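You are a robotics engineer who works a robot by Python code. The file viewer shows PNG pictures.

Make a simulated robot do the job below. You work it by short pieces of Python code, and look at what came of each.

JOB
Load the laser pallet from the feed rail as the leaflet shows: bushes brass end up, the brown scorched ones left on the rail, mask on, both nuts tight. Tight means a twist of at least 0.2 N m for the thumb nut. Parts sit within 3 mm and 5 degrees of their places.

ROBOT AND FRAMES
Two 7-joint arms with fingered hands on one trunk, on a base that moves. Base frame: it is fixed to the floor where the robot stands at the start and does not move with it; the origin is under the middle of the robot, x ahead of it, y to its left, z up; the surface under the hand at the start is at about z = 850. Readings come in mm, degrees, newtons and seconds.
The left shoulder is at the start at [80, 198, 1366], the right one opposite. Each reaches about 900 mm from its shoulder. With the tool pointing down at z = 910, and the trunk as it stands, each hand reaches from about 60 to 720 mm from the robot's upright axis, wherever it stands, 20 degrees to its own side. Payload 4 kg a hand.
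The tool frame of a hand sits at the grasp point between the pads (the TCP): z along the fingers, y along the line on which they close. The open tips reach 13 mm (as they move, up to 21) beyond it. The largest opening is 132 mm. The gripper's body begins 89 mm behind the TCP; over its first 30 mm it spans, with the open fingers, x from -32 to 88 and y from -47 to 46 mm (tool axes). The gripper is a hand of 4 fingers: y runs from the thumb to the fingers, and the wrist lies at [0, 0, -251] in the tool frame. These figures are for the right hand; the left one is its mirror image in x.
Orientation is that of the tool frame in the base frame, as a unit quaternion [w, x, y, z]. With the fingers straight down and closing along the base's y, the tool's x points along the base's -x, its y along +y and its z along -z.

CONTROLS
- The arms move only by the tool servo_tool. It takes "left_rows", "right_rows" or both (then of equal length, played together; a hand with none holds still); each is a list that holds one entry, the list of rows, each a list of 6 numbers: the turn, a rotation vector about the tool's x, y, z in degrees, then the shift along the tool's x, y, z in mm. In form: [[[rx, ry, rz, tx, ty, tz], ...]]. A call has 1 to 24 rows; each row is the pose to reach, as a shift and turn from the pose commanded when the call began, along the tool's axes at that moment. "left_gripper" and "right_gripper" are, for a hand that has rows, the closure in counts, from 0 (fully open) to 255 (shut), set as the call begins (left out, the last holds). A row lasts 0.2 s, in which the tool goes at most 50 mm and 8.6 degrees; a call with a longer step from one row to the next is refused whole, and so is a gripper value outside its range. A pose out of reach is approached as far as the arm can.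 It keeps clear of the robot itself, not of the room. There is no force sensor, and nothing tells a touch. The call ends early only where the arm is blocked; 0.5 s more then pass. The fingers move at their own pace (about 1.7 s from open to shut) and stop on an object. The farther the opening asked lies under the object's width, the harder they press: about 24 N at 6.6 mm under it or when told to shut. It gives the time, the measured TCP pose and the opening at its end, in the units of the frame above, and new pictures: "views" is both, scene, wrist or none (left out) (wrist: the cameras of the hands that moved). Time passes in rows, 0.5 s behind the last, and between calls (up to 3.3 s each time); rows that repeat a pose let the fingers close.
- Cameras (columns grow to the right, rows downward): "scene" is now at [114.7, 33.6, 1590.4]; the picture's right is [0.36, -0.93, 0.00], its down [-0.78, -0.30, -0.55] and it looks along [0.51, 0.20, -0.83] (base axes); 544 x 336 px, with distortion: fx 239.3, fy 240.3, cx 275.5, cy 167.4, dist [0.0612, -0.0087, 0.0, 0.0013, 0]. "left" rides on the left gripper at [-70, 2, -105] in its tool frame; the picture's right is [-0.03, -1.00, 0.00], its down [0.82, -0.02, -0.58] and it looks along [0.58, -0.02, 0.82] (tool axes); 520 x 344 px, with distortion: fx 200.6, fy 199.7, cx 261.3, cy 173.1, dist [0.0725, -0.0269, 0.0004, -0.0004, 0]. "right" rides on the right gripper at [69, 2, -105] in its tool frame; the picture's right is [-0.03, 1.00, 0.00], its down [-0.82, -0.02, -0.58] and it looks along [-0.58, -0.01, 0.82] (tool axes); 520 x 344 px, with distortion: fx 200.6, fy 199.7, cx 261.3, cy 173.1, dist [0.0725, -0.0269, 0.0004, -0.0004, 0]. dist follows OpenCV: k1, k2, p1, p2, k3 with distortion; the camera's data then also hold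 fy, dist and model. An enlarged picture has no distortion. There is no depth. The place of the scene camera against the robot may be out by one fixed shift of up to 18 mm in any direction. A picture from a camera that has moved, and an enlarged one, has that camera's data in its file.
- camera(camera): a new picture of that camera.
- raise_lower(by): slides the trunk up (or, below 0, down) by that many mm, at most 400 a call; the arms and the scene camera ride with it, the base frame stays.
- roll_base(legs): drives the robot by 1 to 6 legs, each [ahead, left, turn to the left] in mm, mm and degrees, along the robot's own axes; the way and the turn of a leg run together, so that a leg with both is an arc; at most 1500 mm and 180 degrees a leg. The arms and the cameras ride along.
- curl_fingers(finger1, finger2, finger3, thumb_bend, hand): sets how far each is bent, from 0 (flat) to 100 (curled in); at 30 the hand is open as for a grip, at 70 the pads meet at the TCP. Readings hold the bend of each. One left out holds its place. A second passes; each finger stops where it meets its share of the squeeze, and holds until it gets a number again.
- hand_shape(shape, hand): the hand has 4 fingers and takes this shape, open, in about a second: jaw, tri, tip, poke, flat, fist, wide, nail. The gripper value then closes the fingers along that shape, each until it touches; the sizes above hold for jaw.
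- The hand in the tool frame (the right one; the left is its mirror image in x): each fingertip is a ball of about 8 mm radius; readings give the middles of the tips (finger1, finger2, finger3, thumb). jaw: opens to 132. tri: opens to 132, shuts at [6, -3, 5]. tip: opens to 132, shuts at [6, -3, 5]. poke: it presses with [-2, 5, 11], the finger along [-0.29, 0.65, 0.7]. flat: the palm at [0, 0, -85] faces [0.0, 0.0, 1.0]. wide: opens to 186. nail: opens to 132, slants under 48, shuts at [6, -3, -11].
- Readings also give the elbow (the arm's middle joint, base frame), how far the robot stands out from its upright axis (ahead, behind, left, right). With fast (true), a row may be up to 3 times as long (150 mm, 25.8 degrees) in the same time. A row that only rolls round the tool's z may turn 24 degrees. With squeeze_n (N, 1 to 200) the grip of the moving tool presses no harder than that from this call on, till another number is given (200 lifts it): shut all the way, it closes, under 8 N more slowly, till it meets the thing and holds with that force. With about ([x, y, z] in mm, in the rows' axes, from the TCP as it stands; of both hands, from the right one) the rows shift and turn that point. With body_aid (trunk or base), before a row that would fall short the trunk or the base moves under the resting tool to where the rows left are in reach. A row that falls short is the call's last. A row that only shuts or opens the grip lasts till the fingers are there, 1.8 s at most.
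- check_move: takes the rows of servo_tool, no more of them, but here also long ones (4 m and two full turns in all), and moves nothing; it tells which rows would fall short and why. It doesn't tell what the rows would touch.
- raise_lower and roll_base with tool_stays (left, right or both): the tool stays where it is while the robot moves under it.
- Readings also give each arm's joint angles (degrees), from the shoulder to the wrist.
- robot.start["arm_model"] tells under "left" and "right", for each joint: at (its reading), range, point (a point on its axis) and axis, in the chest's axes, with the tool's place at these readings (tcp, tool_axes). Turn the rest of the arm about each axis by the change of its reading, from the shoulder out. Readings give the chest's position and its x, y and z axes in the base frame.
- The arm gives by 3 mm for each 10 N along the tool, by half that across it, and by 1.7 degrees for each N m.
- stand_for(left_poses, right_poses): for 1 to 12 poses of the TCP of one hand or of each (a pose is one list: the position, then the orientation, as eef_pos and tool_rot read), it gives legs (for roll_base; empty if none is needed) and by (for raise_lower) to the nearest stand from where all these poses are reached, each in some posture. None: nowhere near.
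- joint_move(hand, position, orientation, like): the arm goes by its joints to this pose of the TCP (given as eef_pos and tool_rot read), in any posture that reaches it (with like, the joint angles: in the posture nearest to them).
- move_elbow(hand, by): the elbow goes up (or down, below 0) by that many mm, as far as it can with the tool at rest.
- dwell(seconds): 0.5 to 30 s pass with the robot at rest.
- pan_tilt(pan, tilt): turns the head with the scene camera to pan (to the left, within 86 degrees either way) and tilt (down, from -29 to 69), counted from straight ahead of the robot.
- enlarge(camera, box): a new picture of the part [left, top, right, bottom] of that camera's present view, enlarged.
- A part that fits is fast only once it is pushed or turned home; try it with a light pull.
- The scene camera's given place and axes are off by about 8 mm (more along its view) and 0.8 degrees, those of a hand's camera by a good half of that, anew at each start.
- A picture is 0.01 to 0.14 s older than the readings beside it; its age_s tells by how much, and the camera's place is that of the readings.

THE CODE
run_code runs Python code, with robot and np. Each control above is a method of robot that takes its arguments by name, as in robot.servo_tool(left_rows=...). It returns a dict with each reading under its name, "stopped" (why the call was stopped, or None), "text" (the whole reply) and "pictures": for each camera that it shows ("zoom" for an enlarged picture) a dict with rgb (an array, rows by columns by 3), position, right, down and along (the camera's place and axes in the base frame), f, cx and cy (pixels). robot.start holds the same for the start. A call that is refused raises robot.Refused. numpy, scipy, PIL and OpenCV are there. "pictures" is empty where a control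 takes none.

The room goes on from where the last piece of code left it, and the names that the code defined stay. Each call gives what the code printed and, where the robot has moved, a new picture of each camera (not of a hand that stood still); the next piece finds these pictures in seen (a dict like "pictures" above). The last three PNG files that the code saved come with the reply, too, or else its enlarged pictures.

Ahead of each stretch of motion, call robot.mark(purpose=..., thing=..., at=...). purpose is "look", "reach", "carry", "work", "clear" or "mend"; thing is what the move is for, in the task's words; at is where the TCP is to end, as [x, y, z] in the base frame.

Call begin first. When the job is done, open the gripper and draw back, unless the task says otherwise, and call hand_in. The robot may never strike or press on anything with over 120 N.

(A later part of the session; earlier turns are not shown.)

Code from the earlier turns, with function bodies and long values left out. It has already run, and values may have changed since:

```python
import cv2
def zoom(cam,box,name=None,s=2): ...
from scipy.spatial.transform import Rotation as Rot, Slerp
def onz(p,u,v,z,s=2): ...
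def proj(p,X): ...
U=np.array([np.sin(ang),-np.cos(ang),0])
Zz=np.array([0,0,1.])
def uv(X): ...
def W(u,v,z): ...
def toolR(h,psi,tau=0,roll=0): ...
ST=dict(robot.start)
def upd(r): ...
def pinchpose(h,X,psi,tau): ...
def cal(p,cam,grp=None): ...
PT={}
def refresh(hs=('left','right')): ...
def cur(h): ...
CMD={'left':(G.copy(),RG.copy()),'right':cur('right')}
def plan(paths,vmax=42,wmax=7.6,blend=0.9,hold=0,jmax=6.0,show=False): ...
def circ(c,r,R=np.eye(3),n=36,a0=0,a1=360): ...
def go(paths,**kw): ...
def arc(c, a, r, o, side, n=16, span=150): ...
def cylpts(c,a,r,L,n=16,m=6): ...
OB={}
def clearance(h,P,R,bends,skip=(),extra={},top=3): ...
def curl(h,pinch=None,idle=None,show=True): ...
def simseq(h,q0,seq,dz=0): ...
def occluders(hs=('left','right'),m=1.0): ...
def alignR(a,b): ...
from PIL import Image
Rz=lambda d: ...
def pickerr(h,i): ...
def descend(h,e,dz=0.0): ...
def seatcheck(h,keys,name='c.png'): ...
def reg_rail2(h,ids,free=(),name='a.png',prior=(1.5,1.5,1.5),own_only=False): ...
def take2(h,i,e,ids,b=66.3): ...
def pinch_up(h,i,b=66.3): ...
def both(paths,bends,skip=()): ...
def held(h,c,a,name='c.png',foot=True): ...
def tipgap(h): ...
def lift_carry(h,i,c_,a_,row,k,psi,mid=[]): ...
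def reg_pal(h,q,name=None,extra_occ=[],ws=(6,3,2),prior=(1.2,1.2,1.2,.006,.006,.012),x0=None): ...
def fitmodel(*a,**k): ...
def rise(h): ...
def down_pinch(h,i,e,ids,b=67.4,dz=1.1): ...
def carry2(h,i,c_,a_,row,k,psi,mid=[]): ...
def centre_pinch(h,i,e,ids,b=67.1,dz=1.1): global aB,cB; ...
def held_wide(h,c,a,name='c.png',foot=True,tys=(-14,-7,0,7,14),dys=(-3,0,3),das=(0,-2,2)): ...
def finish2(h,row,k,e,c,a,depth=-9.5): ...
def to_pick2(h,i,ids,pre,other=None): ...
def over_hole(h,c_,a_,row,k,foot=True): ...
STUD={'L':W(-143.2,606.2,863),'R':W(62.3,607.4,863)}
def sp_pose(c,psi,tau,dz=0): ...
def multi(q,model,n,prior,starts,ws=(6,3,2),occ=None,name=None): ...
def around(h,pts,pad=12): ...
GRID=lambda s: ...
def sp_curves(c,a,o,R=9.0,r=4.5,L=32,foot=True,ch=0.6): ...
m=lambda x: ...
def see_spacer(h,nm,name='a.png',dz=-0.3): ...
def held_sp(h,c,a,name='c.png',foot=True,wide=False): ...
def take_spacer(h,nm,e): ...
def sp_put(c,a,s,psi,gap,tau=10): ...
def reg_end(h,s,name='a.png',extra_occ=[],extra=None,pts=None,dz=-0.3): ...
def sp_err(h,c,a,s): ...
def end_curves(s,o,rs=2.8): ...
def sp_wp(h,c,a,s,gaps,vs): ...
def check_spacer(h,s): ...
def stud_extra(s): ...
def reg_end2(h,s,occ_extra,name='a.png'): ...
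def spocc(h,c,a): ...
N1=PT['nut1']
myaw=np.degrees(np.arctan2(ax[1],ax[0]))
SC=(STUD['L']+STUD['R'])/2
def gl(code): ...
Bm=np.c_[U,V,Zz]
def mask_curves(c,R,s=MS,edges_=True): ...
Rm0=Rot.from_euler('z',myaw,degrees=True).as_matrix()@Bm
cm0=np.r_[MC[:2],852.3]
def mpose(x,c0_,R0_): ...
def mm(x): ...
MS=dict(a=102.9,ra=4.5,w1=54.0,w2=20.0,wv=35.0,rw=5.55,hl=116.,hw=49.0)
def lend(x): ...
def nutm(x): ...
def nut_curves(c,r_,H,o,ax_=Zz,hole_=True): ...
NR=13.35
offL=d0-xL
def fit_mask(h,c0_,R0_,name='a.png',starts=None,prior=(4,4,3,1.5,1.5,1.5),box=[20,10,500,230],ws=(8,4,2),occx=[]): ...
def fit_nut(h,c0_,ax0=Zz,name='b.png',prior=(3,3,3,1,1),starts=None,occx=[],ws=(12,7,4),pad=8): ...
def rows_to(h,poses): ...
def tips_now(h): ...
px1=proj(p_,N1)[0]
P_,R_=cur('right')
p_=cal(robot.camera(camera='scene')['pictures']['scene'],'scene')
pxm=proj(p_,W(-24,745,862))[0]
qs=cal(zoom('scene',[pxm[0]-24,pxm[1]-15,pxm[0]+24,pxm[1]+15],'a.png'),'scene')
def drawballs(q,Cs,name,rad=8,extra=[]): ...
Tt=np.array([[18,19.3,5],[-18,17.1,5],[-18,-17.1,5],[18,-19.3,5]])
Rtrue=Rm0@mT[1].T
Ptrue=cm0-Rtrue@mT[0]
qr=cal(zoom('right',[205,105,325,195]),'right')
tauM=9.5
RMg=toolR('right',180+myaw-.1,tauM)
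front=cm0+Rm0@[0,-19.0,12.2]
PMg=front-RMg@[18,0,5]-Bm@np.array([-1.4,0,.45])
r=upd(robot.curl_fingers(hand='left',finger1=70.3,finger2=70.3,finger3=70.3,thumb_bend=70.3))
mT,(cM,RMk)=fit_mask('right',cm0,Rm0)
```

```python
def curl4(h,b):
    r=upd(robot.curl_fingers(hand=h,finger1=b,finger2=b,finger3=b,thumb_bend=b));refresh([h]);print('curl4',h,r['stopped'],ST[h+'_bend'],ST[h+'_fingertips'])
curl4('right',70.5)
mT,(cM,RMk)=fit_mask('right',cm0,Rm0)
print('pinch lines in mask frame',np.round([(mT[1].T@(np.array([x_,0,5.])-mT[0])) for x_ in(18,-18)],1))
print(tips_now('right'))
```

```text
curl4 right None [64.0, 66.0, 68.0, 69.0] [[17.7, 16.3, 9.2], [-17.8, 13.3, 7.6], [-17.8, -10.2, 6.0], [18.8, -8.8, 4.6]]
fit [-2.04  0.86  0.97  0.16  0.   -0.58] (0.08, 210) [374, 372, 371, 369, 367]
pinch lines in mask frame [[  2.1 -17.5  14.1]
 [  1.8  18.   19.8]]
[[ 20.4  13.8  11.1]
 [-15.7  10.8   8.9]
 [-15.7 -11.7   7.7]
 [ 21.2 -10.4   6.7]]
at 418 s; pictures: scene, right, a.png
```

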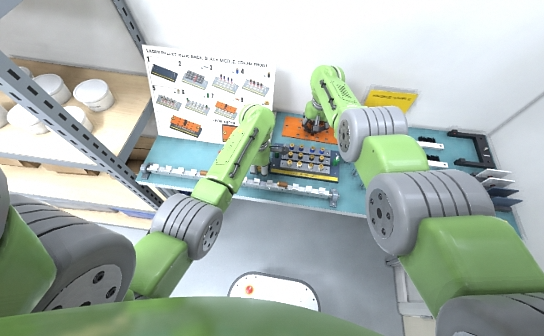

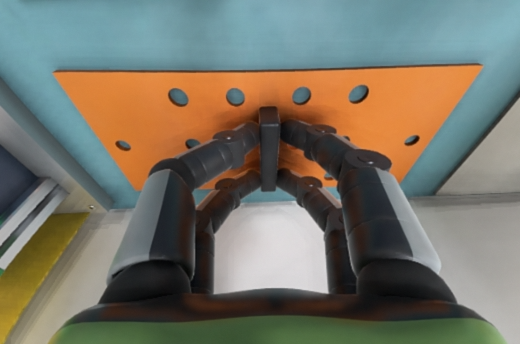

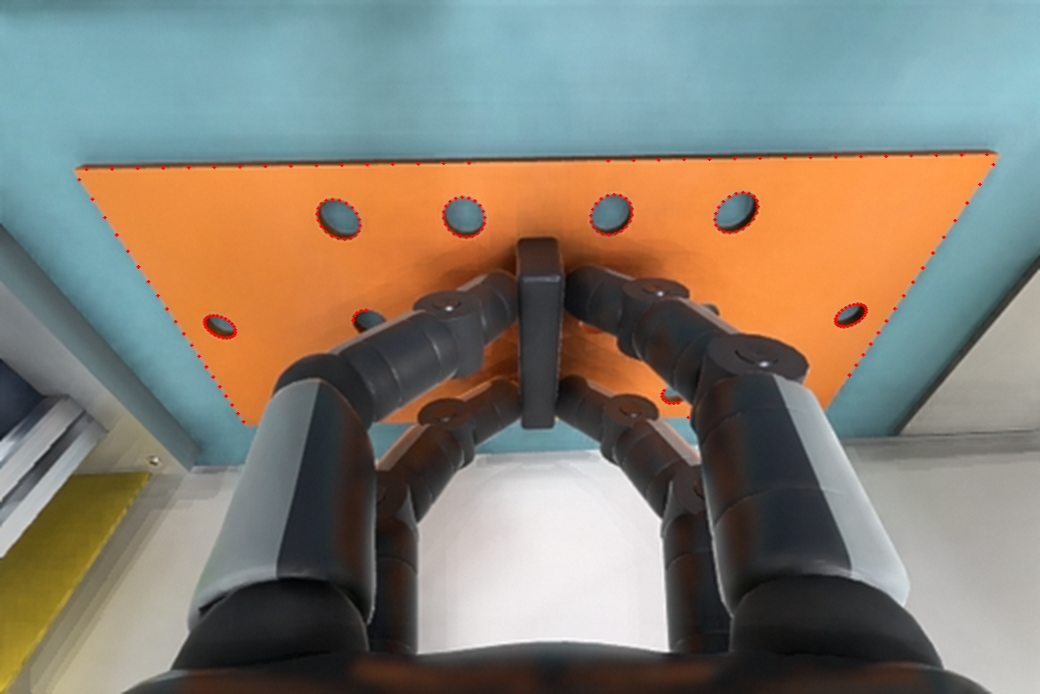

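```python
robot.mark(purpose='carry',thing='mask (right hand); thumb nut held ready (left hand)',at=[float(x) for x in np.r_[SC[:2],917]])
cR,RR=CMD['right'];cL,RL=CMD['left']
r=go({'right':[(cR+W(0,-1,10),RR,5),(cR+W(0,-8,40),RR,14)],'left':[(cL+[0,0,10],RL,5),(cL+W(-2,0,50),RL,16)]},jmax=8)
for h_ in('left','right'): print(ST[h_+'_bend'],ST[h_+'_fingertips'])
P_,R_=cur('right')
mT1,(cM,RMk)=fit_mask('right',P_+R_@mT[0],R_@mT[1],starts=[np.array([a_,b_,c_]) for a_ in(-2,0,2) for b_ in(0,) for c_ in(-2,0,2)],prior=(4,4,4,4,4,4),ws=(14,8,4,2))
print('mask',uv(cM),uv(np.degrees(Rot.from_matrix(RMk@Bm.T).as_rotvec())))
print('pinch lines in mask frame',np.round([(mT1[1].T@(np.array([x_,0,5.])-mT1[0])) for x_ in(18,-18)],1))
zoom('left',[190,95,350,215],'b.png')
```

```text
t=420.6 stopped=None
 right uv=[-22.5 744.8 912.6] gap=1.6 q=[-14, 42, 20, 25, 26, -94, -46]
 left uv=[-191.4  546.5  913.2] gap=0.0 q=[-12, -19, 82, 32, 39, -116, 52]
   err right [0.05 0.79 0.65] [-0.11 -0.1   0.  ] rows 7
   err left [ 0.45 -0.55 -1.09] [ 0.14 -0.28  0.08] rows 7
[72.0, 69.0, 70.0, 69.0] [[-17.7, 5.3, 4.1], [17.7, 9.2, 5.4], [18.0, -6.7, 6.3], [-17.7, -9.1, 4.1]]
[68.0, 66.0, 68.0, 70.0] [[17.5, 8.9, 7.1], [-17.8, 13.3, 7.6], [-18.5, -10.8, 6.1], [17.6, -8.0, 5.9]]
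fit [-1.76  6.74  0.91  4.27 -0.64 -2.15] (0.35, 68) [77, 77, 77, 75, 74]
mask [-26.  752.3 891.6] [ 4.5 -1.1 -4.3]
pinch lines in mask frame [[  5.2 -23.   14.9]
 [  3.5  12.9  18. ]]
at 421 s; pictures: scene, right, left, a.png, b.png
```

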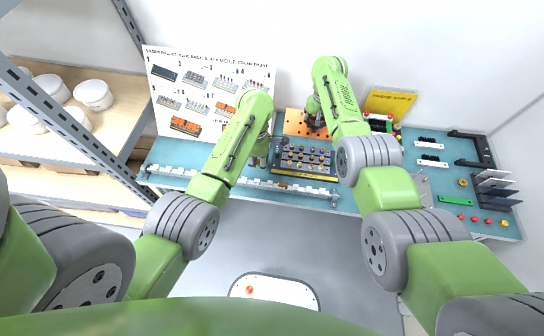

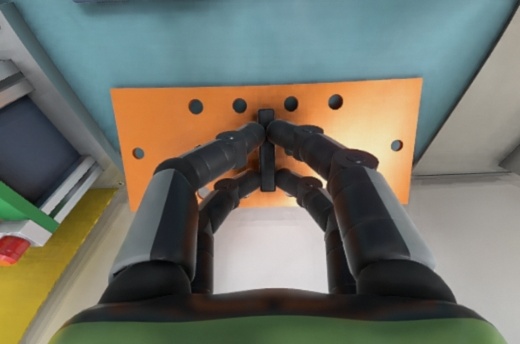

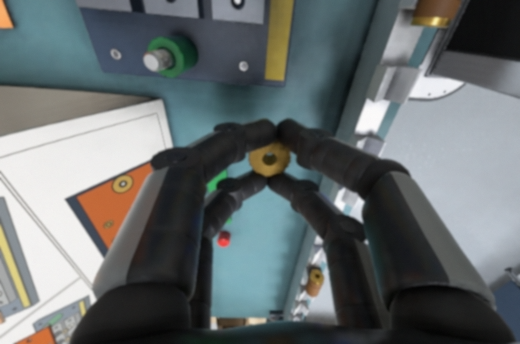

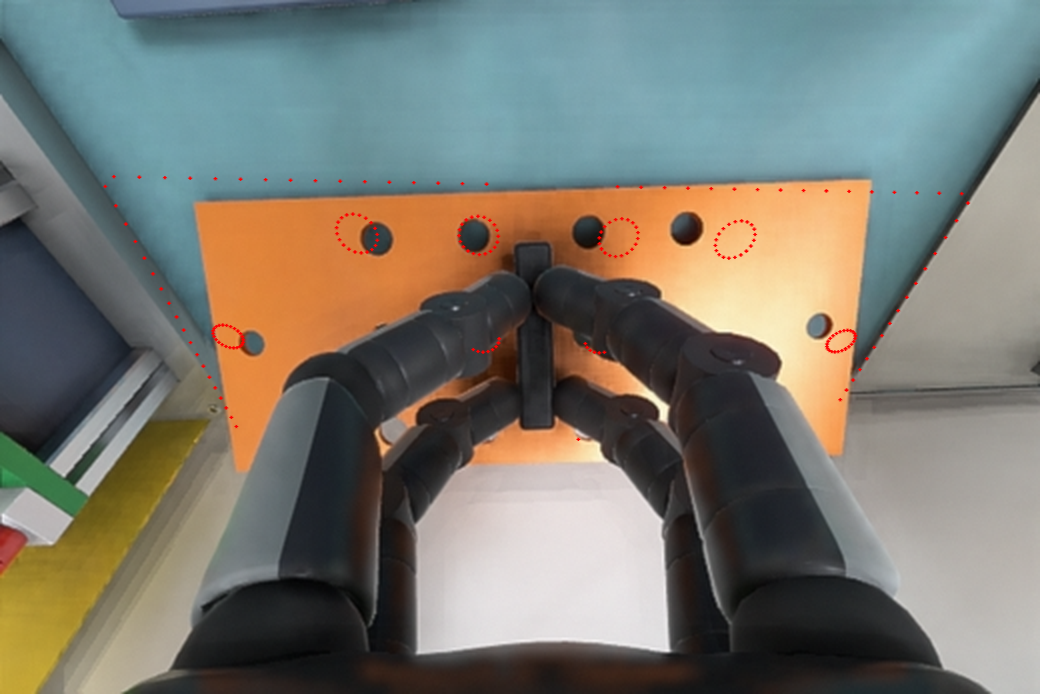

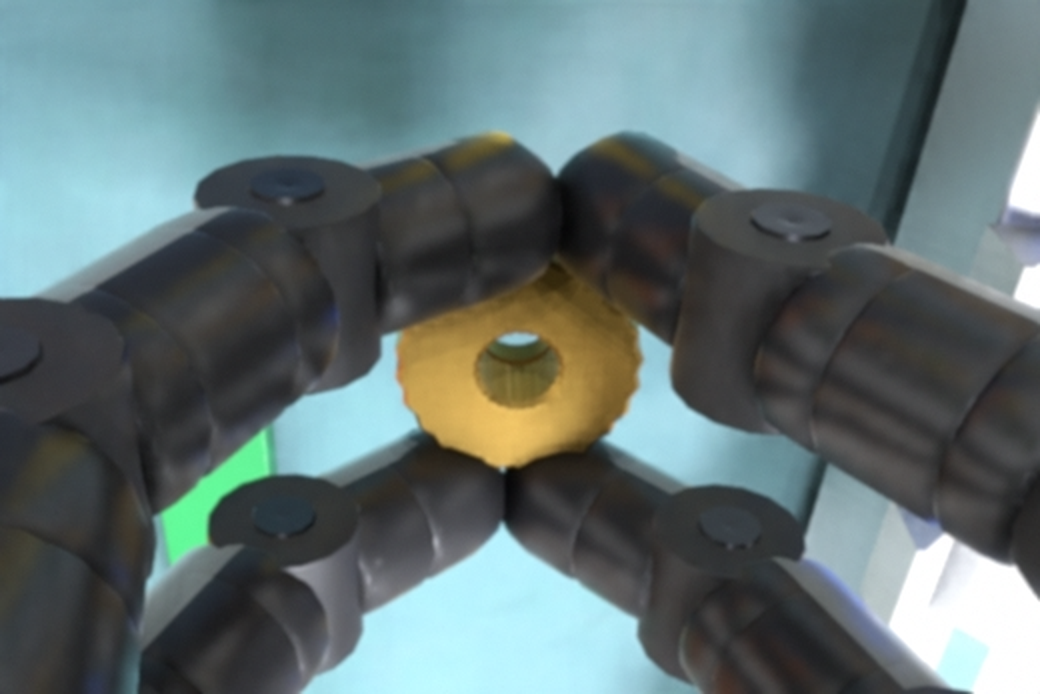

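```python
P_,R_=cur('right');piv=P_+R_@[-18,0,7];best=[]
for ang in(20,25,30,35):
    Rr=Rot.from_rotvec(U*np.radians(ang)).as_matrix();c_=piv+Rr@(P_+R_@mT[0]-piv);Rk=Rr@R_@mT[1]
    o_=fit_mask('right',c_,Rk,starts=[np.array([a_,b_,0]) for a_ in(0,2) for b_ in(-2,0,2)],prior=(4,4,4,4,4,4),ws=(14,8,4,2),name=None);best.append((fitmodel.q[1]/(0.5+fitmodel.q[0]),o_))
mT1,(cM,RMk)=max(best,key=lambda t:t[0])[1]
mT1,(cM,RMk)=fit_mask('right',cM,RMk,starts=[np.zeros(3)],prior=(4,4,4,4,4,4),ws=(4,2))
print('mask',uv(cM),uv(np.degrees(Rot.from_matrix(RMk@Bm.T).as_rotvec())))
print('corners',[uv(cM+RMk@[a_*116,b_*49,-3]) for a_ in(-1,1) for b_ in(-1,1)])
print('pinch lines in mask frame',np.round([(mT1[1].T@(np.array([x_,0,7.])-mT1[0])) for x_ in(18,-18)],1))
P_,R_=cur('left')
def fit_nut2(h,c0_,ax0=Zz,name='b.png',prior=(3,3,3,3,3),starts=None,ws=(12,7,4),m=1.0):
    refresh([h]);q=around(h,[c0_+Bm@[a_,b_,0] for a_ in(-14,14) for b_ in(-14,14)],8);o=q['position'];occ=occluders([h],m)
    def md(x):
        a_=Rot.from_rotvec(Bm@np.radians([x[3],x[4],0])).as_matrix()@ax0;c=c0_+Bm@x[:3];Ra=alignR(Zz,a_)
        return [circ(c,NR,Ra,n=96),arc(c+0.5*a_,a_,4.85,o,-1,n=30,span=200)]
    x=multi(q,md,5,prior,starts or [np.array([a_,b_,c_]) for a_ in(-1,0,1) for b_ in(-1,0,1) for c_ in(0,-2)],ws=ws,occ=occ,name=name)
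    c=c0_+Bm@x[:3];a_=Rot.from_rotvec(Bm@np.radians([x[3],x[4],0])).as_matrix()@ax0;P,Rt=cur(h)
    with np.printoptions(precision=2): print('nut top in tool',Rt.T@(c-P),'axis',Rt.T@a_,'world',uv(c))
    return Rt.T@(c-P),Rt.T@a_
nT=fit_nut2('left',P_+R_@[0,.7,5])
p_=cal(robot.camera(camera='scene')['pictures']['scene'],'scene')
zoom('scene',[235,95,365,175],'c.png')
```

```text
fit [ 1.04  6.05 -4.61 13.87 -0.93  1.1 ] (0.09, 209) [347, 347, 347, 344, 344]
fit [ 1.04  4.   -3.75  8.87 -0.98  1.06] (0.09, 209) [353, 351, 349, 347, 344]
fit [ 1.04  1.88 -3.05  3.87 -1.01  1.02] (0.1, 209) [355, 353, 350, 350, 345]
fit [ 1.04 -0.29 -2.56 -1.13 -1.06  0.97] (0.1, 209) [368, 365, 360, 360, 355]
fit [ 0.    0.   -0.   -0.01  0.    0.  ] (0.1, 209) [354]
mask [-23.2 758.8 881. ] [34.1 -0.6 -0.9]
corners [array([-139.8,  722. ,  850.4]), array([-138.6,  803.2,  905.3]), array([ 92.2, 717.8, 851.7]), array([ 93.4, 799. , 906.6])]
pinch lines in mask frame [[  1.  -13.1  35.2]
 [  1.3  19.6  20.2]]
fit [-0.06 -0.26  0.06 -1.25 -2.95] (0.37, 49) [64, 63, 63, 62, 62]
nut top in tool [0.07 0.44 4.94] axis [ 0.05  0.03 -1.  ] world [-191.5   546.91  908.31]
at 421 s; pictures: a.png, b.png, c.png
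```

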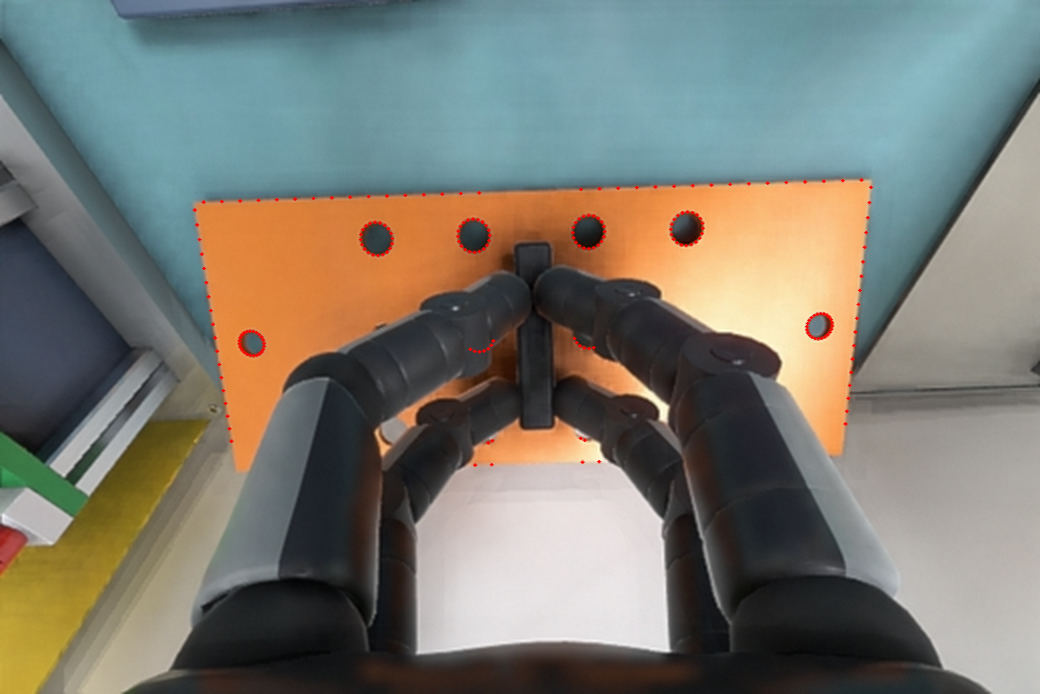

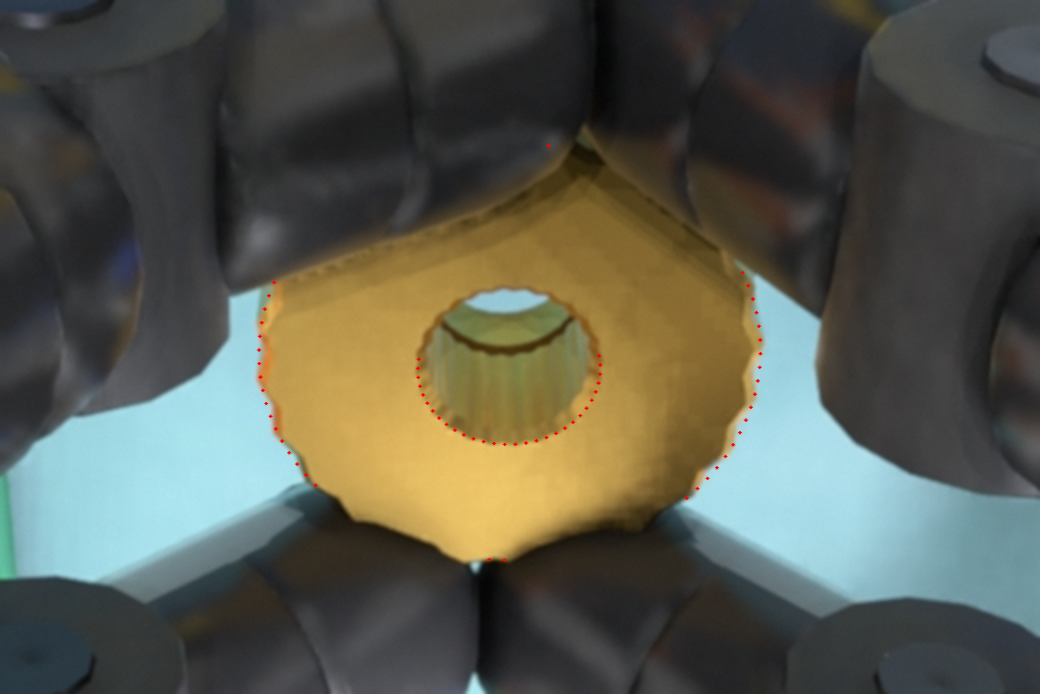

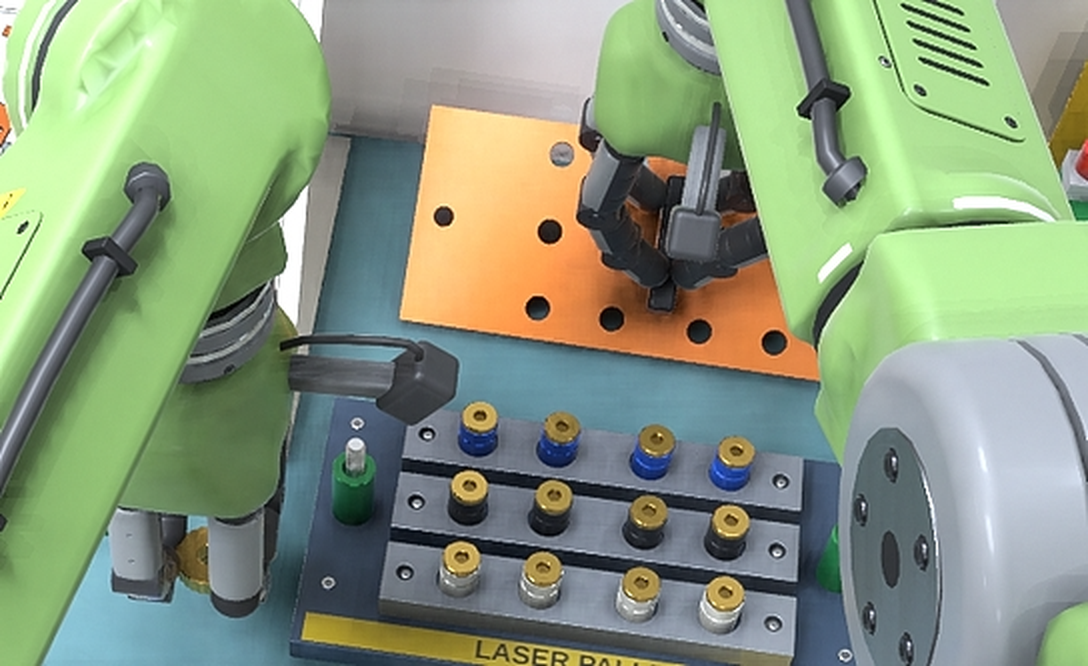

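```python
print(robot.start['arm_model']['right']['range'],robot.start['arm_model']['left']['range'])
qw=cal(zoom('right',[300,100,520,240],'a.png'),'right')
qS=cal(zoom('scene',[270,100,310,125],'b.png'),'scene')
qr0=ST['right_joint angles'];ql0=ST['left_joint angles']
for dz_ in(-40,-70):
    print('trunk',dz_)
    R2=toolR('right',180,2)
    q_=simseq('right',qr0,[('grasp',[(W(-24,745,872),R2)]),('lift',[(W(-24,735,940),R2)]),('over',[(np.r_[SC[:2],945],R2)]),('down',[(np.r_[SC[:2],917],R2)]),
      ('nut2',[(W(0,607,1000),R2),(W(300,560,1020),toolR('right',135,0)),(W(480,608,950),toolR('right',90,0)),(W(480,608,865),toolR('right',90,0))]),
      ('stud',[(W(480,608,1000),toolR('right',90,0)),(W(250,560,1020),toolR('right',180,0)),(W(62,607,980),toolR('right',270,0)),(W(62,607,925),toolR('right',350,0))]),
      ('turn',[(W(62,607,920),toolR('right',p_,0)) for p_ in(280,210,140,70,40)])],dz=dz_)
    simseq('left',ql0,[('away',[(W(-260,550,920),toolR('left',0,0))]),('over',[(np.r_[STUD['L'][:2],930],toolR('left',10,0))]),('turn',[(np.r_[STUD['L'][:2],920],toolR('left',p_,0)) for p_ in (-60,-130,-200,-270,-310)])],dz=dz_)
```

```text
[[-107.0, 107.0], [-66.0, 124.0], [-26.0, 95.0], [2.0, 147.0], [-164.0, 164.0], [-164.0, 164.0], [-172.0, 172.0]] [[-107.0, 107.0], [-66.0, 124.0], [-26.0, 95.0], [2.0, 147.0], [-164.0, 164.0], [-164.0, 164.0], [-172.0, 172.0]]
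trunk -40
   right grasp [-13  86 -22   2  20 -74 -56] minj2 43.0 maxj3 20.0 minj6 -96.0 err 8.5
   right lift [ -13   56    2   38   38 -117  -38] minj2 56.0 maxj3 2.0 minj6 -117.0 err 7.8
   right over [ -19   17   31   67   62 -151   -9] minj2 17.0 maxj3 31.0 minj6 -151.0 err 0.0
   right down [ -19   19   25   69   56 -144  -15] minj2 17.0 maxj3 31.0 minj6 -150.0 err 0.0
   right nut2 [  37   54    3   28   32 -102   -6] minj2 -3.0 maxj3 73.0 minj6 -164.0 err 0.2
   right stud [  -8   25    6   87   74 -164 -172] minj2 -4.0 maxj3 77.0 minj6 -164.0 err 22.8
   right turn [  -7    4   56   47   51 -135  107] minj2 4.0 maxj3 56.0 minj6 -164.0 err 22.3
   left away [  -3  -21   95   23   41 -119  133] minj2 -22.0 maxj3 95.0 minj6 -119.0 err 0.0
   left over [ -16    5   80   10   39 -116  155] minj2 -21.0 maxj3 95.0 minj6 -119.0 err 0.2
   left turn [ -16   14   37   60   56 -143 -148] minj2 4.0 maxj3 80.0 minj6 -143.0 err 0.0
trunk -70
   right grasp [-13  70  -6  15  27 -93 -49] minj2 43.0 maxj3 20.0 minj6 -95.0 err 0.2
   right lift [ -13   54   33    2   32 -104  -44] minj2 54.0 maxj3 33.0 minj6 -104.0 err 0.1
   right over [ -19    6   88    3   39 -117  -32] minj2 6.0 maxj3 88.0 minj6 -117.0 err 0.2
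   right down [ -19    5   85    5   37 -113  -34] minj2 5.0 maxj3 88.0 minj6 -117.0 err 0.2
   right nut2 [  37   48   22   16   32 -104   -5] minj2 -6.0 maxj3 95.0 minj6 -148.0 err 0.2
   right stud [  -8   14   35   69   74 -164 -172] minj2 -5.0 maxj3 92.0 minj6 -164.0 err 22.8
   right turn [  -7   -1   83   18   43 -124  100] minj2 -1.0 maxj3 83.0 minj6 -164.0 err 22.3
   left away [  -3  -21   95   28   46 -128  138] minj2 -22.0 maxj3 95.0 minj6 -128.0 err 0.0
   left over [ -16    5   81   14   43 -123  159] minj2 -21.0 maxj3 95.0 minj6 -128.0 err 0.2
   left turn [ -16   19   29   69   70 -159 -135] minj2 5.0 maxj3 81.0 minj6 -159.0 err 0.0
at 421 s; pictures: a.png, b.png
```

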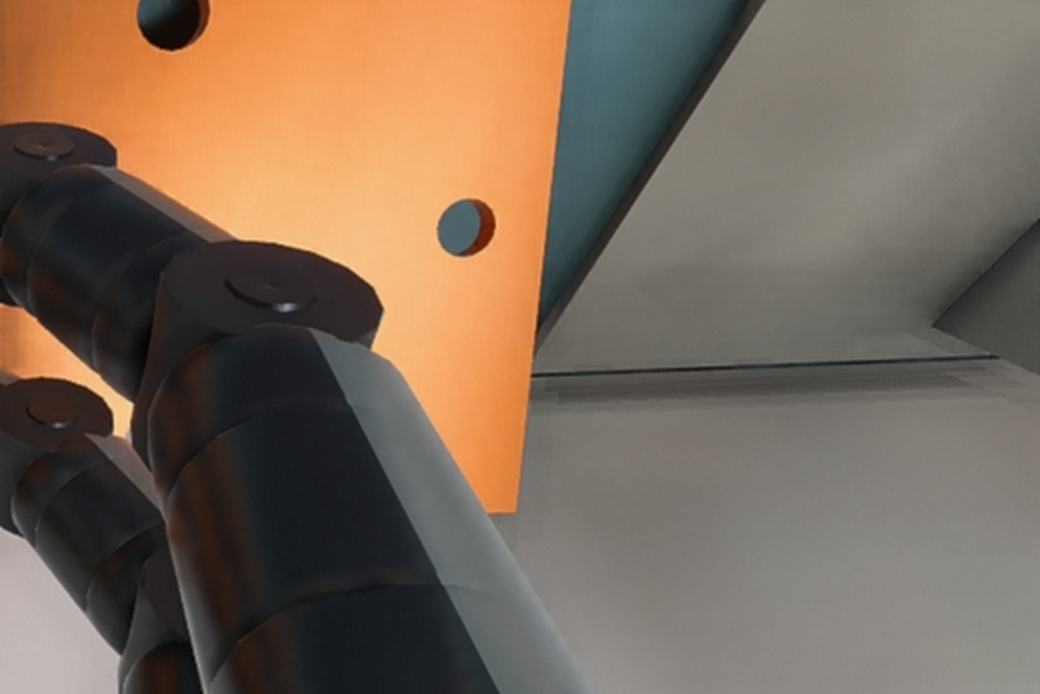

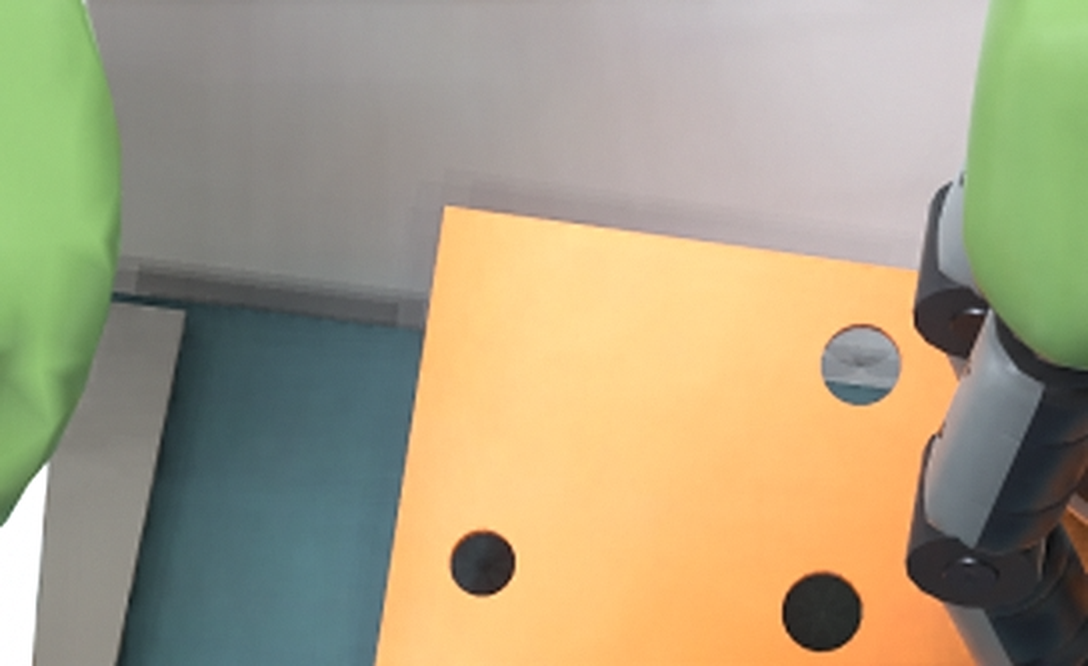

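```python
print(uv(onz(qS,300,312,849.3)))
cR,RR=CMD['right']
wr=[(cR+W(0,4.5,-3.9),RR,4),(cR+W(0,8,-7.7),RR,4),(cR+W(0,4,-20),RR,6),(cR+W(0,-11,-35.0),RR,7)]
print(robot.check_move(right_rows=rows_to('right',[w[:2] for w in wr]))['text'][:60]);plan({'right':wr},show=True)
robot.mark(purpose='mend',thing='mask',at=[float(x) for x in wr[-1][0]])
curl('right',pinch=60)
r=go({'right':wr},blend=.6)
print(ST['right_bend'],ST['right_fingertips'],ST['left_fingertips'])
cm1=W(-23.5,733,852.3)
mT1,(cM,RMk)=fit_mask('right',cm1,Rm0,starts=[np.array([a_,b_,1]) for a_ in(-2,0,2) for b_ in(-3,0,3)],prior=(4,4,4,4,4,4),ws=(14,8,4,2))
print('mask',uv(cM),uv(np.degrees(Rot.from_matrix(RMk@Bm.T).as_rotvec())))
print('pinch lines in mask frame',np.round([(mT1[1].T@(np.array([x_,0,5.])-mT1[0])) for x_ in(18,-18)],1))
P_,R_=cur('left');nT=fit_nut2('left',P_+R_@[0,.7,5])
```

```text
[-161.7  827.2  849.3]
every row is in reach
right fingertips at the last pose, as 
right rows 10 ik err 0.1 qend [-14  40  17  26  24 -89 -48] min [-14  40  14  23  23 -94 -49] max [-14  47  21  26  26 -88 -46]
curl right None [62.0, 65.0, 70.0, 61.0] [[17.9, 20.8, 5.1], [-18.2, 14.9, 7.2], [-17.8, -7.4, 6.2], [18.8, -23.6, 6.3]]
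t=424.3 stopped=None
 right uv=[-22.7 732.3 877.6] gap=30.5 q=[-14, 41, 17, 26, 23, -89, -48]
   err right [-0.17 -0.79  0.7 ] [-0.08 -0.08 -0.03] rows 10
[62.0, 64.0, 70.0, 61.0] [[17.9, 20.8, 5.1], [-18.2, 15.7, 7.8], [-17.5, -8.3, 4.2], [18.8, -23.6, 6.3]] [[-17.7, 5.3, 4.1], [18.1, 7.5, 5.4], [17.9, -8.4, 5.3], [-17.7, -9.1, 4.1]]
fit [-4.1  -0.97  0.68  0.33 -0.04 -2.76] (0.07, 232) [404, 403, 403, 402, 402]
mask [-27.6 732.  853. ] [ 0.3 -0.  -4.1]
pinch lines in mask frame [[  5.6 -16.2  16.9]
 [  4.   19.3  22.6]]
fit [-0.88  1.5   0.84  0.    0.  ] (0.31, 6) [12, 11, 10, 9, 8]
nut top in tool [0.82 2.24 4.16] axis [-0.01  0.   -1.  ] world [-192.42  548.7   909.19]
at 424 s; pictures: scene, right, a.png, b.png
```

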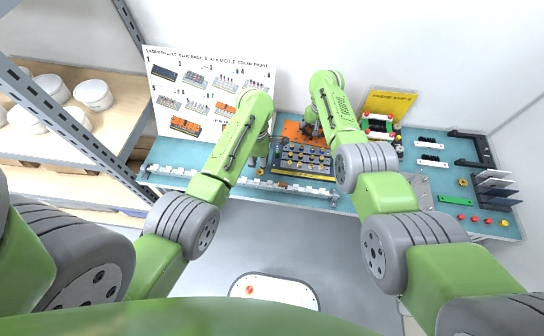

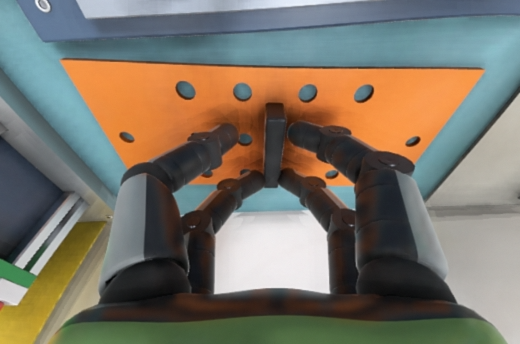

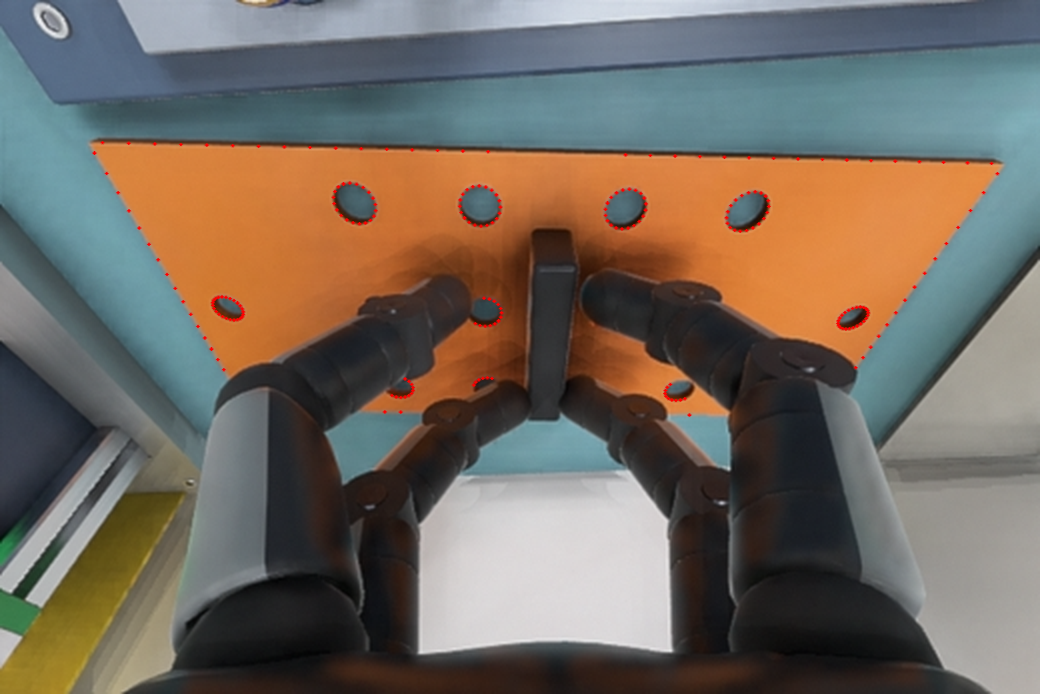

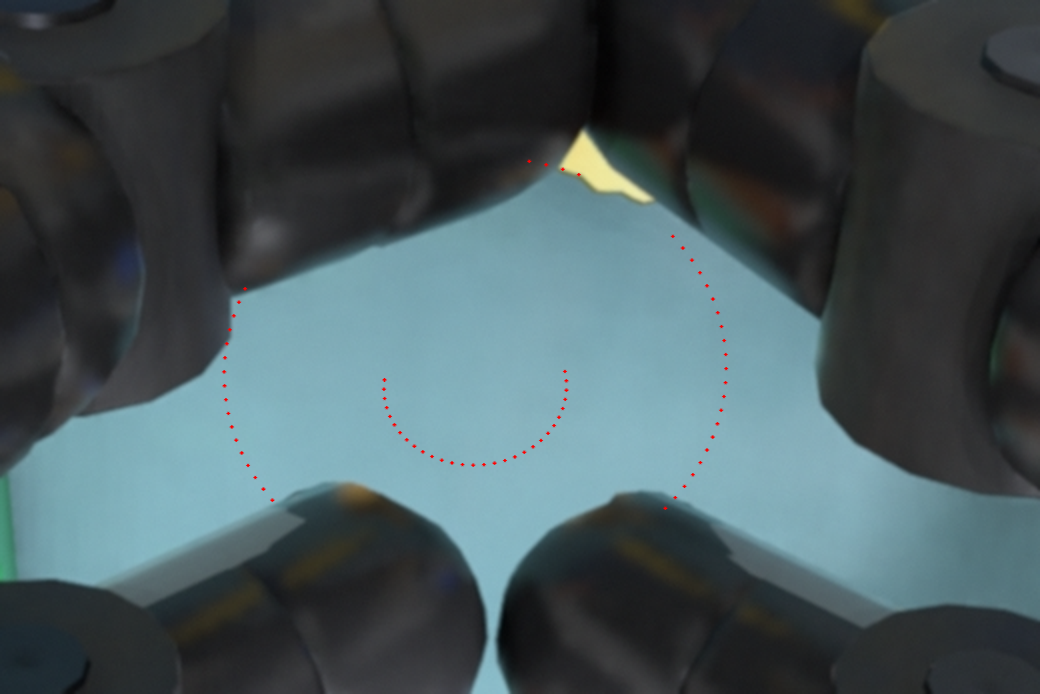

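```python
p_=cal(robot.camera(camera='scene')['pictures']['scene'],'scene')
qS1=cal(zoom('scene',[238,156,286,186],'a.png'),'scene');o1=qS1['position']
x=multi(qS1,lambda x:nut_curves(W(-189,540,861.7)+Bm@[x[0],x[1],0],NR,7.9,o1),2,[8,8],[np.array([a_,b_]) for a_ in range(-6,7,2) for b_ in range(-8,7,2)],ws=(10,6,4),name='b.png',occ=occluders(['left']));print(x+[-189,540])
zoom('left',[170,40,370,190],'c.png')
```

```text
fit [-3.81 -5.98] (0.38, 134) [164, 160, 158, 157, 154]
[-192.8  534. ]
at 424 s; pictures: a.png, b.png, c.png
```

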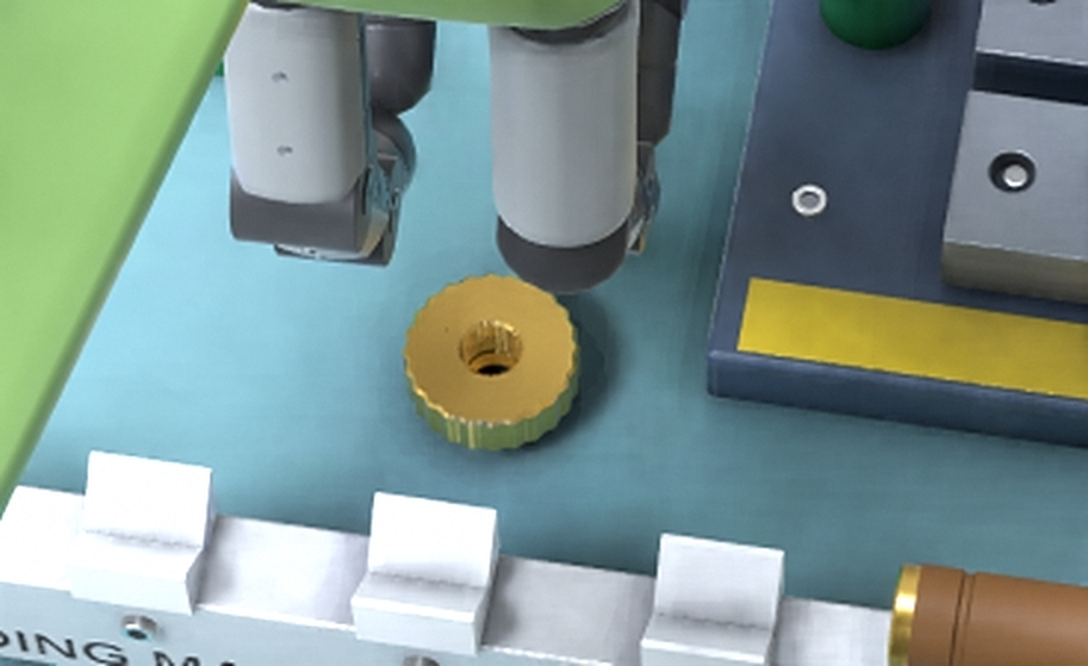

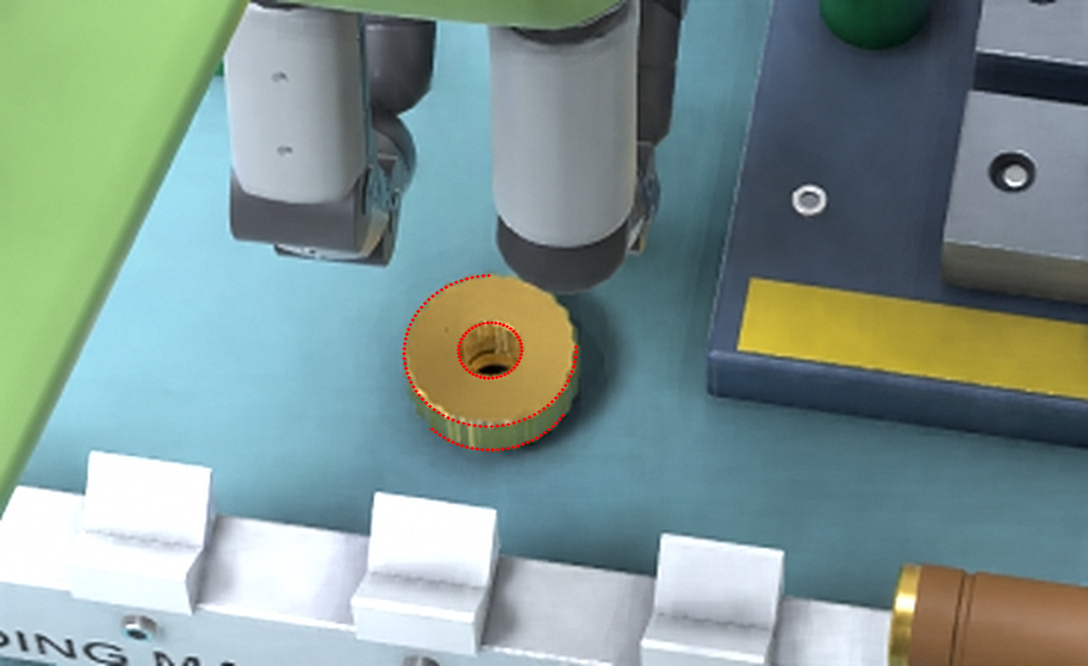

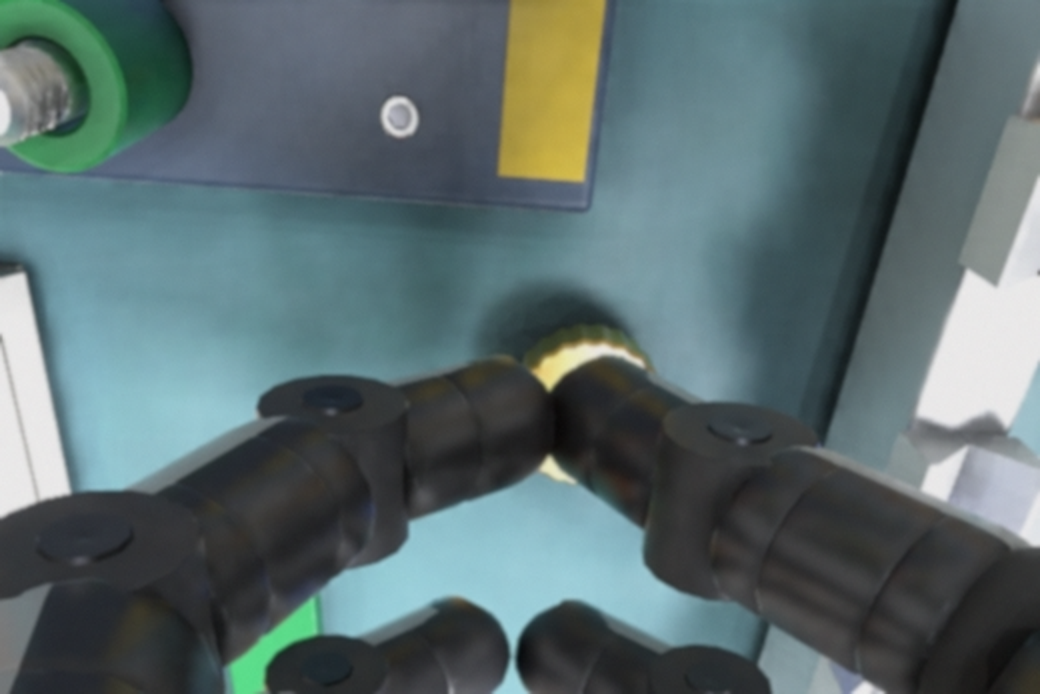

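```python
PT['nut1']=W(-192.8,534.0,861.7);OB['nut1']=cylpts(PT['nut1']-[0,0,12],Zz,13.4,12.5)
Rs0=Rot.from_euler('z',0.33,degrees=True).as_matrix()@Bm
def maskpts(c,R):
    g=np.array([[a,b,0] for a in np.linspace(-116,116,59) for b in np.linspace(-49,49,26)]);hd=np.array([[a,b,z] for a in(-5.5,5.5) for b in np.linspace(-29,29,15) for z in(7,14,21)])
    return c+np.vstack([g,g-[0,0,3],hd])@R.T
MASKON={'mask':maskpts(np.r_[SC[:2],897.8],Rs0)}
OB.pop('handle',None)
X=np.array([uv(x) for x in OB['rail']]);k=(X[:,0]>-240)&(X[:,0]<-140);print(np.unique(X[k][:,1:].round(),axis=0))
for psi in range(-180,180,10):
    P_,R_=pinchpose('left',np.r_[PT['nut1'][:2],860.3],psi,5)
    f_=lambda ex:[c for c in clearance('left',P_,R_,[59.5,66,66,59.5],('nut1',),ex,4) if c[1]!='table'][:2]
    print(psi,f_({}),'|',f_(MASKON)[0])
```

```text
[[471. 880.]
 [471. 885.]
 [471. 891.]
 [471. 896.]
 [472. 880.]
 [472. 885.]
 [472. 891.]
 [472. 896.]
 [477. 880.]
 [477. 885.]
 [477. 891.]
 [477. 896.]
 [478. 880.]
 [478. 885.]
 [478. 891.]
 [478. 896.]
 [484. 880.]
 [484. 885.]
 [484. 891.]
 [484. 896.]
 [490. 880.]
 [490. 885.]
 [490. 891.]
 [490. 896.]
 [491. 880.]
 [491. 885.]
 [491. 891.]
 [491. 896.]]
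-180 [(-1.8, 'pallet', 'distal'), (7.0, 'greenbar', 'distal')] | (-7.9, 'mask', 'middle')
-170 [(-1.5, 'pallet', 'distal'), (6.6, 'greenbar', 'distal')] | (-4.6, 'mask', 'middle')
-160 [(-0.8, 'pallet', 'distal'), (9.9, 'greenbar', 'distal')] | (-0.8, 'pallet', 'distal')
-150 [(0.8, 'pallet', 'distal'), (9.4, 'rail', 'middle')] | (-5.7, 'mask', 'middle')
-140 [(3.3, 'pallet', 'distal'), (3.5, 'rail', 'middle')] | (-8.3, 'mask', 'middle')
-130 [(-1.3, 'rail', 'middle'), (6.3, 'greenbar', 'distal')] | (-4.0, 'mask', 'middle')
-120 [(-4.8, 'rail', 'middle'), (7.8, 'greenbar', 'distal')] | (-4.8, 'rail', 'middle')
-110 [(-8.2, 'rail', 'middle'), (10.8, 'greenbar', 'distal')] | (-8.2, 'rail', 'middle')
-100 [(-7.4, 'rail', 'middle'), (13.9, 'greenbar', 'DIP')] | (-7.4, 'rail', 'middle')
-90 [(-9.4, 'rail', 'middle'), (16.1, 'greenbar', 'DIP')] | (-9.4, 'rail', 'middle')
-80 [(-7.6, 'rail', 'middle'), (18.7, 'greenbar', 'distal')] | (-7.6, 'rail', 'middle')
-70 [(-8.8, 'rail', 'DIP'), (15.9, 'greenbar', 'distal')] | (-8.8, 'rail', 'DIP')
-60 [(-9.1, 'rail', 'DIP'), (14.8, 'greenbar', 'DIP')] | (-9.1, 'rail', 'DIP')
-50 [(-8.9, 'rail', 'middle'), (15.8, 'greenbar', 'DIP')] | (-8.9, 'rail', 'middle')
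-40 [(-8.6, 'rail', 'middle'), (15.7, 'pallet', 'distal')] | (-8.6, 'rail', 'middle')
-30 [(-7.9, 'rail', 'DIP'), (10.7, 'pallet', 'distal')] | (-7.9, 'rail', 'DIP')
-20 [(-10.3, 'rail', 'DIP'), (5.7, 'pallet', 'distal')] | (-10.3, 'rail', 'DIP')
-10 [(-6.3, 'rail', 'DIP'), (0.9, 'pallet', 'distal')] | (-6.3, 'rail', 'DIP')
0 [(-2.2, 'pallet', 'distal'), (-1.8, 'rail', 'DIP')] | (-2.2, 'pallet', 'distal')
10 [(-6.3, 'rail', 'DIP'), (-1.5, 'pallet', 'distal')] | (-6.3, 'rail', 'DIP')
20 [(-9.6, 'rail', 'DIP'), (-0.2, 'pallet', 'distal')] | (-9.6, 'rail', 'DIP')
30 [(-8.5, 'rail', 'DIP'), (1.4, 'pallet', 'distal')] | (-8.5, 'rail', 'DIP')
40 [(-8.8, 'rail', 'middle'), (4.1, 'pallet', 'distal')] | (-8.8, 'rail', 'middle')
50 [(-8.4, 'rail', 'middle'), (2.6, 'pallet', 'distal')] | (-8.4, 'rail', 'middle')
60 [(-9.3, 'rail', 'DIP'), (-2.5, 'pallet', 'distal')] | (-9.3, 'rail', 'DIP')
70 [(-8.8, 'rail', 'DIP'), (-5.9, 'pallet', 'distal')] | (-8.8, 'rail', 'DIP')
80 [(-7.8, 'rail', 'middle'), (-5.1, 'pallet', 'distal')] | (-8.0, 'mask', 'middle')
90 [(-8.8, 'rail', 'middle'), (-6.9, 'pallet', 'distal')] | (-8.8, 'rail', 'middle')
100 [(-8.0, 'rail', 'middle'), (-6.0, 'pallet', 'distal')] | (-8.0, 'rail', 'middle')
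110 [(-8.0, 'rail', 'middle'), (-4.0, 'pallet', 'distal')] | (-8.0, 'rail', 'middle')
120 [(-5.3, 'rail', 'middle'), (-4.9, 'pallet', 'distal')] | (-5.3, 'rail', 'middle')
130 [(-4.8, 'pallet', 'distal'), (-1.5, 'rail', 'middle')] | (-4.8, 'pallet', 'distal')
140 [(-5.5, 'pallet', 'distal'), (3.2, 'rail', 'middle')] | (-5.5, 'pallet', 'distal')
150 [(-4.2, 'pallet', 'distal'), (8.8, 'rail', 'middle')] | (-4.2, 'pallet', 'distal')
160 [(-1.5, 'pallet', 'distal'), (13.4, 'greenbar', 'distal')] | (-5.1, 'mask', 'middle')
170 [(1.8, 'pallet', 'distal'), (9.6, 'greenbar', 'distal')] | (-8.3, 'mask', 'middle')
at 424 s; pictures: none, as the robot has not moved
```

```python
for psi in(-146,-143,-140,-137):
  for tau_ in(0,2):
    P_,R_=pinchpose('left',np.r_[PT['nut1'][:2],860.3],psi,tau_)
    print(psi,tau_,[c for c in clearance('left',P_,R_,[60,70,70,60],('nut1',),{},4) if c[1]!='table'][:3])
cm1=cM-Bm@[-.1,-.8,.7];cm1[2]=852.3;Rm1=Rot.from_euler('z',-4.0,degrees=True).as_matrix()@Bm
offR=np.array([-.1,0,0.])
tauM=6.5;RMg=toolR('right',180-4.0,tauM);front=cm1+Rm1@[0,-18.0,13.8];PMg=front-RMg@[18,0,5]-Bm@offR
print(uv(PMg),uv(CMD['right'][0]),Rm1.T@(front+RMg@[-36,0,0]-cm1))
psiN=-141;PNg,RNg=pinchpose('left',np.r_[PT['nut1'][:2],860.3],psiN,1.5);PNg=PNg-Bm@offL
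wl=[(PNg+[0,0,44],RNg),(PNg+[0,0,17],RNg,12)];wr=[(PMg,RMg,3)]
both({'left':wl,'right':wr},{'left':[60,70,70,60],'right':[61]*4},skip=())
```

```text
-146 0 [(2.9, 'pallet', 'distal'), (7.6, 'greenbar', 'distal'), (10.0, 'rail', 'middle')]
-146 2 [(2.7, 'pallet', 'distal'), (8.0, 'greenbar', 'distal'), (9.0, 'rail', 'middle')]
-143 0 [(3.4, 'pallet', 'distal'), (7.0, 'greenbar', 'distal'), (8.3, 'rail', 'middle')]
-143 2 [(3.3, 'pallet', 'distal'), (7.2, 'rail', 'middle'), (7.5, 'greenbar', 'distal')]
-140 0 [(4.2, 'pallet', 'distal'), (6.4, 'rail', 'middle'), (6.8, 'greenbar', 'distal')]
-140 2 [(4.0, 'pallet', 'distal'), (5.4, 'rail', 'middle'), (7.2, 'greenbar', 'distal')]
-137 0 [(4.7, 'rail', 'middle'), (5.2, 'pallet', 'distal'), (6.8, 'greenbar', 'distal')]
-137 2 [(3.8, 'rail', 'middle'), (5.0, 'pallet', 'distal'), (7.3, 'greenbar', 'distal')]
[-27.4 732.1 873.1] [-22.6 733.1 877. ] [ 0.  17.8 17.9]
left rows 11 ik err 0.0 qend [ -11  -17   71   41   37 -114   -3] min [ -12  -19   71   32   37 -119   -3] max [ -11  -17   82   41   39 -114   53]
right rows 11 ik err 0.2 qend [-14  50   9  20  23 -86 -46] min [-14  41   9  20  23 -88 -48] max [-14  50  17  25  23 -86 -46]
left minj2 -19.0 ((7.6, 'rail', 'DIP'), 10)
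right minj2 41.0 ((np.float64(8.7), 'table', ''), 9)
arm distance [200 201 202 203 204 206 206 207 208 207 208]
at 424 s; pictures: none, as the robot has not moved
```

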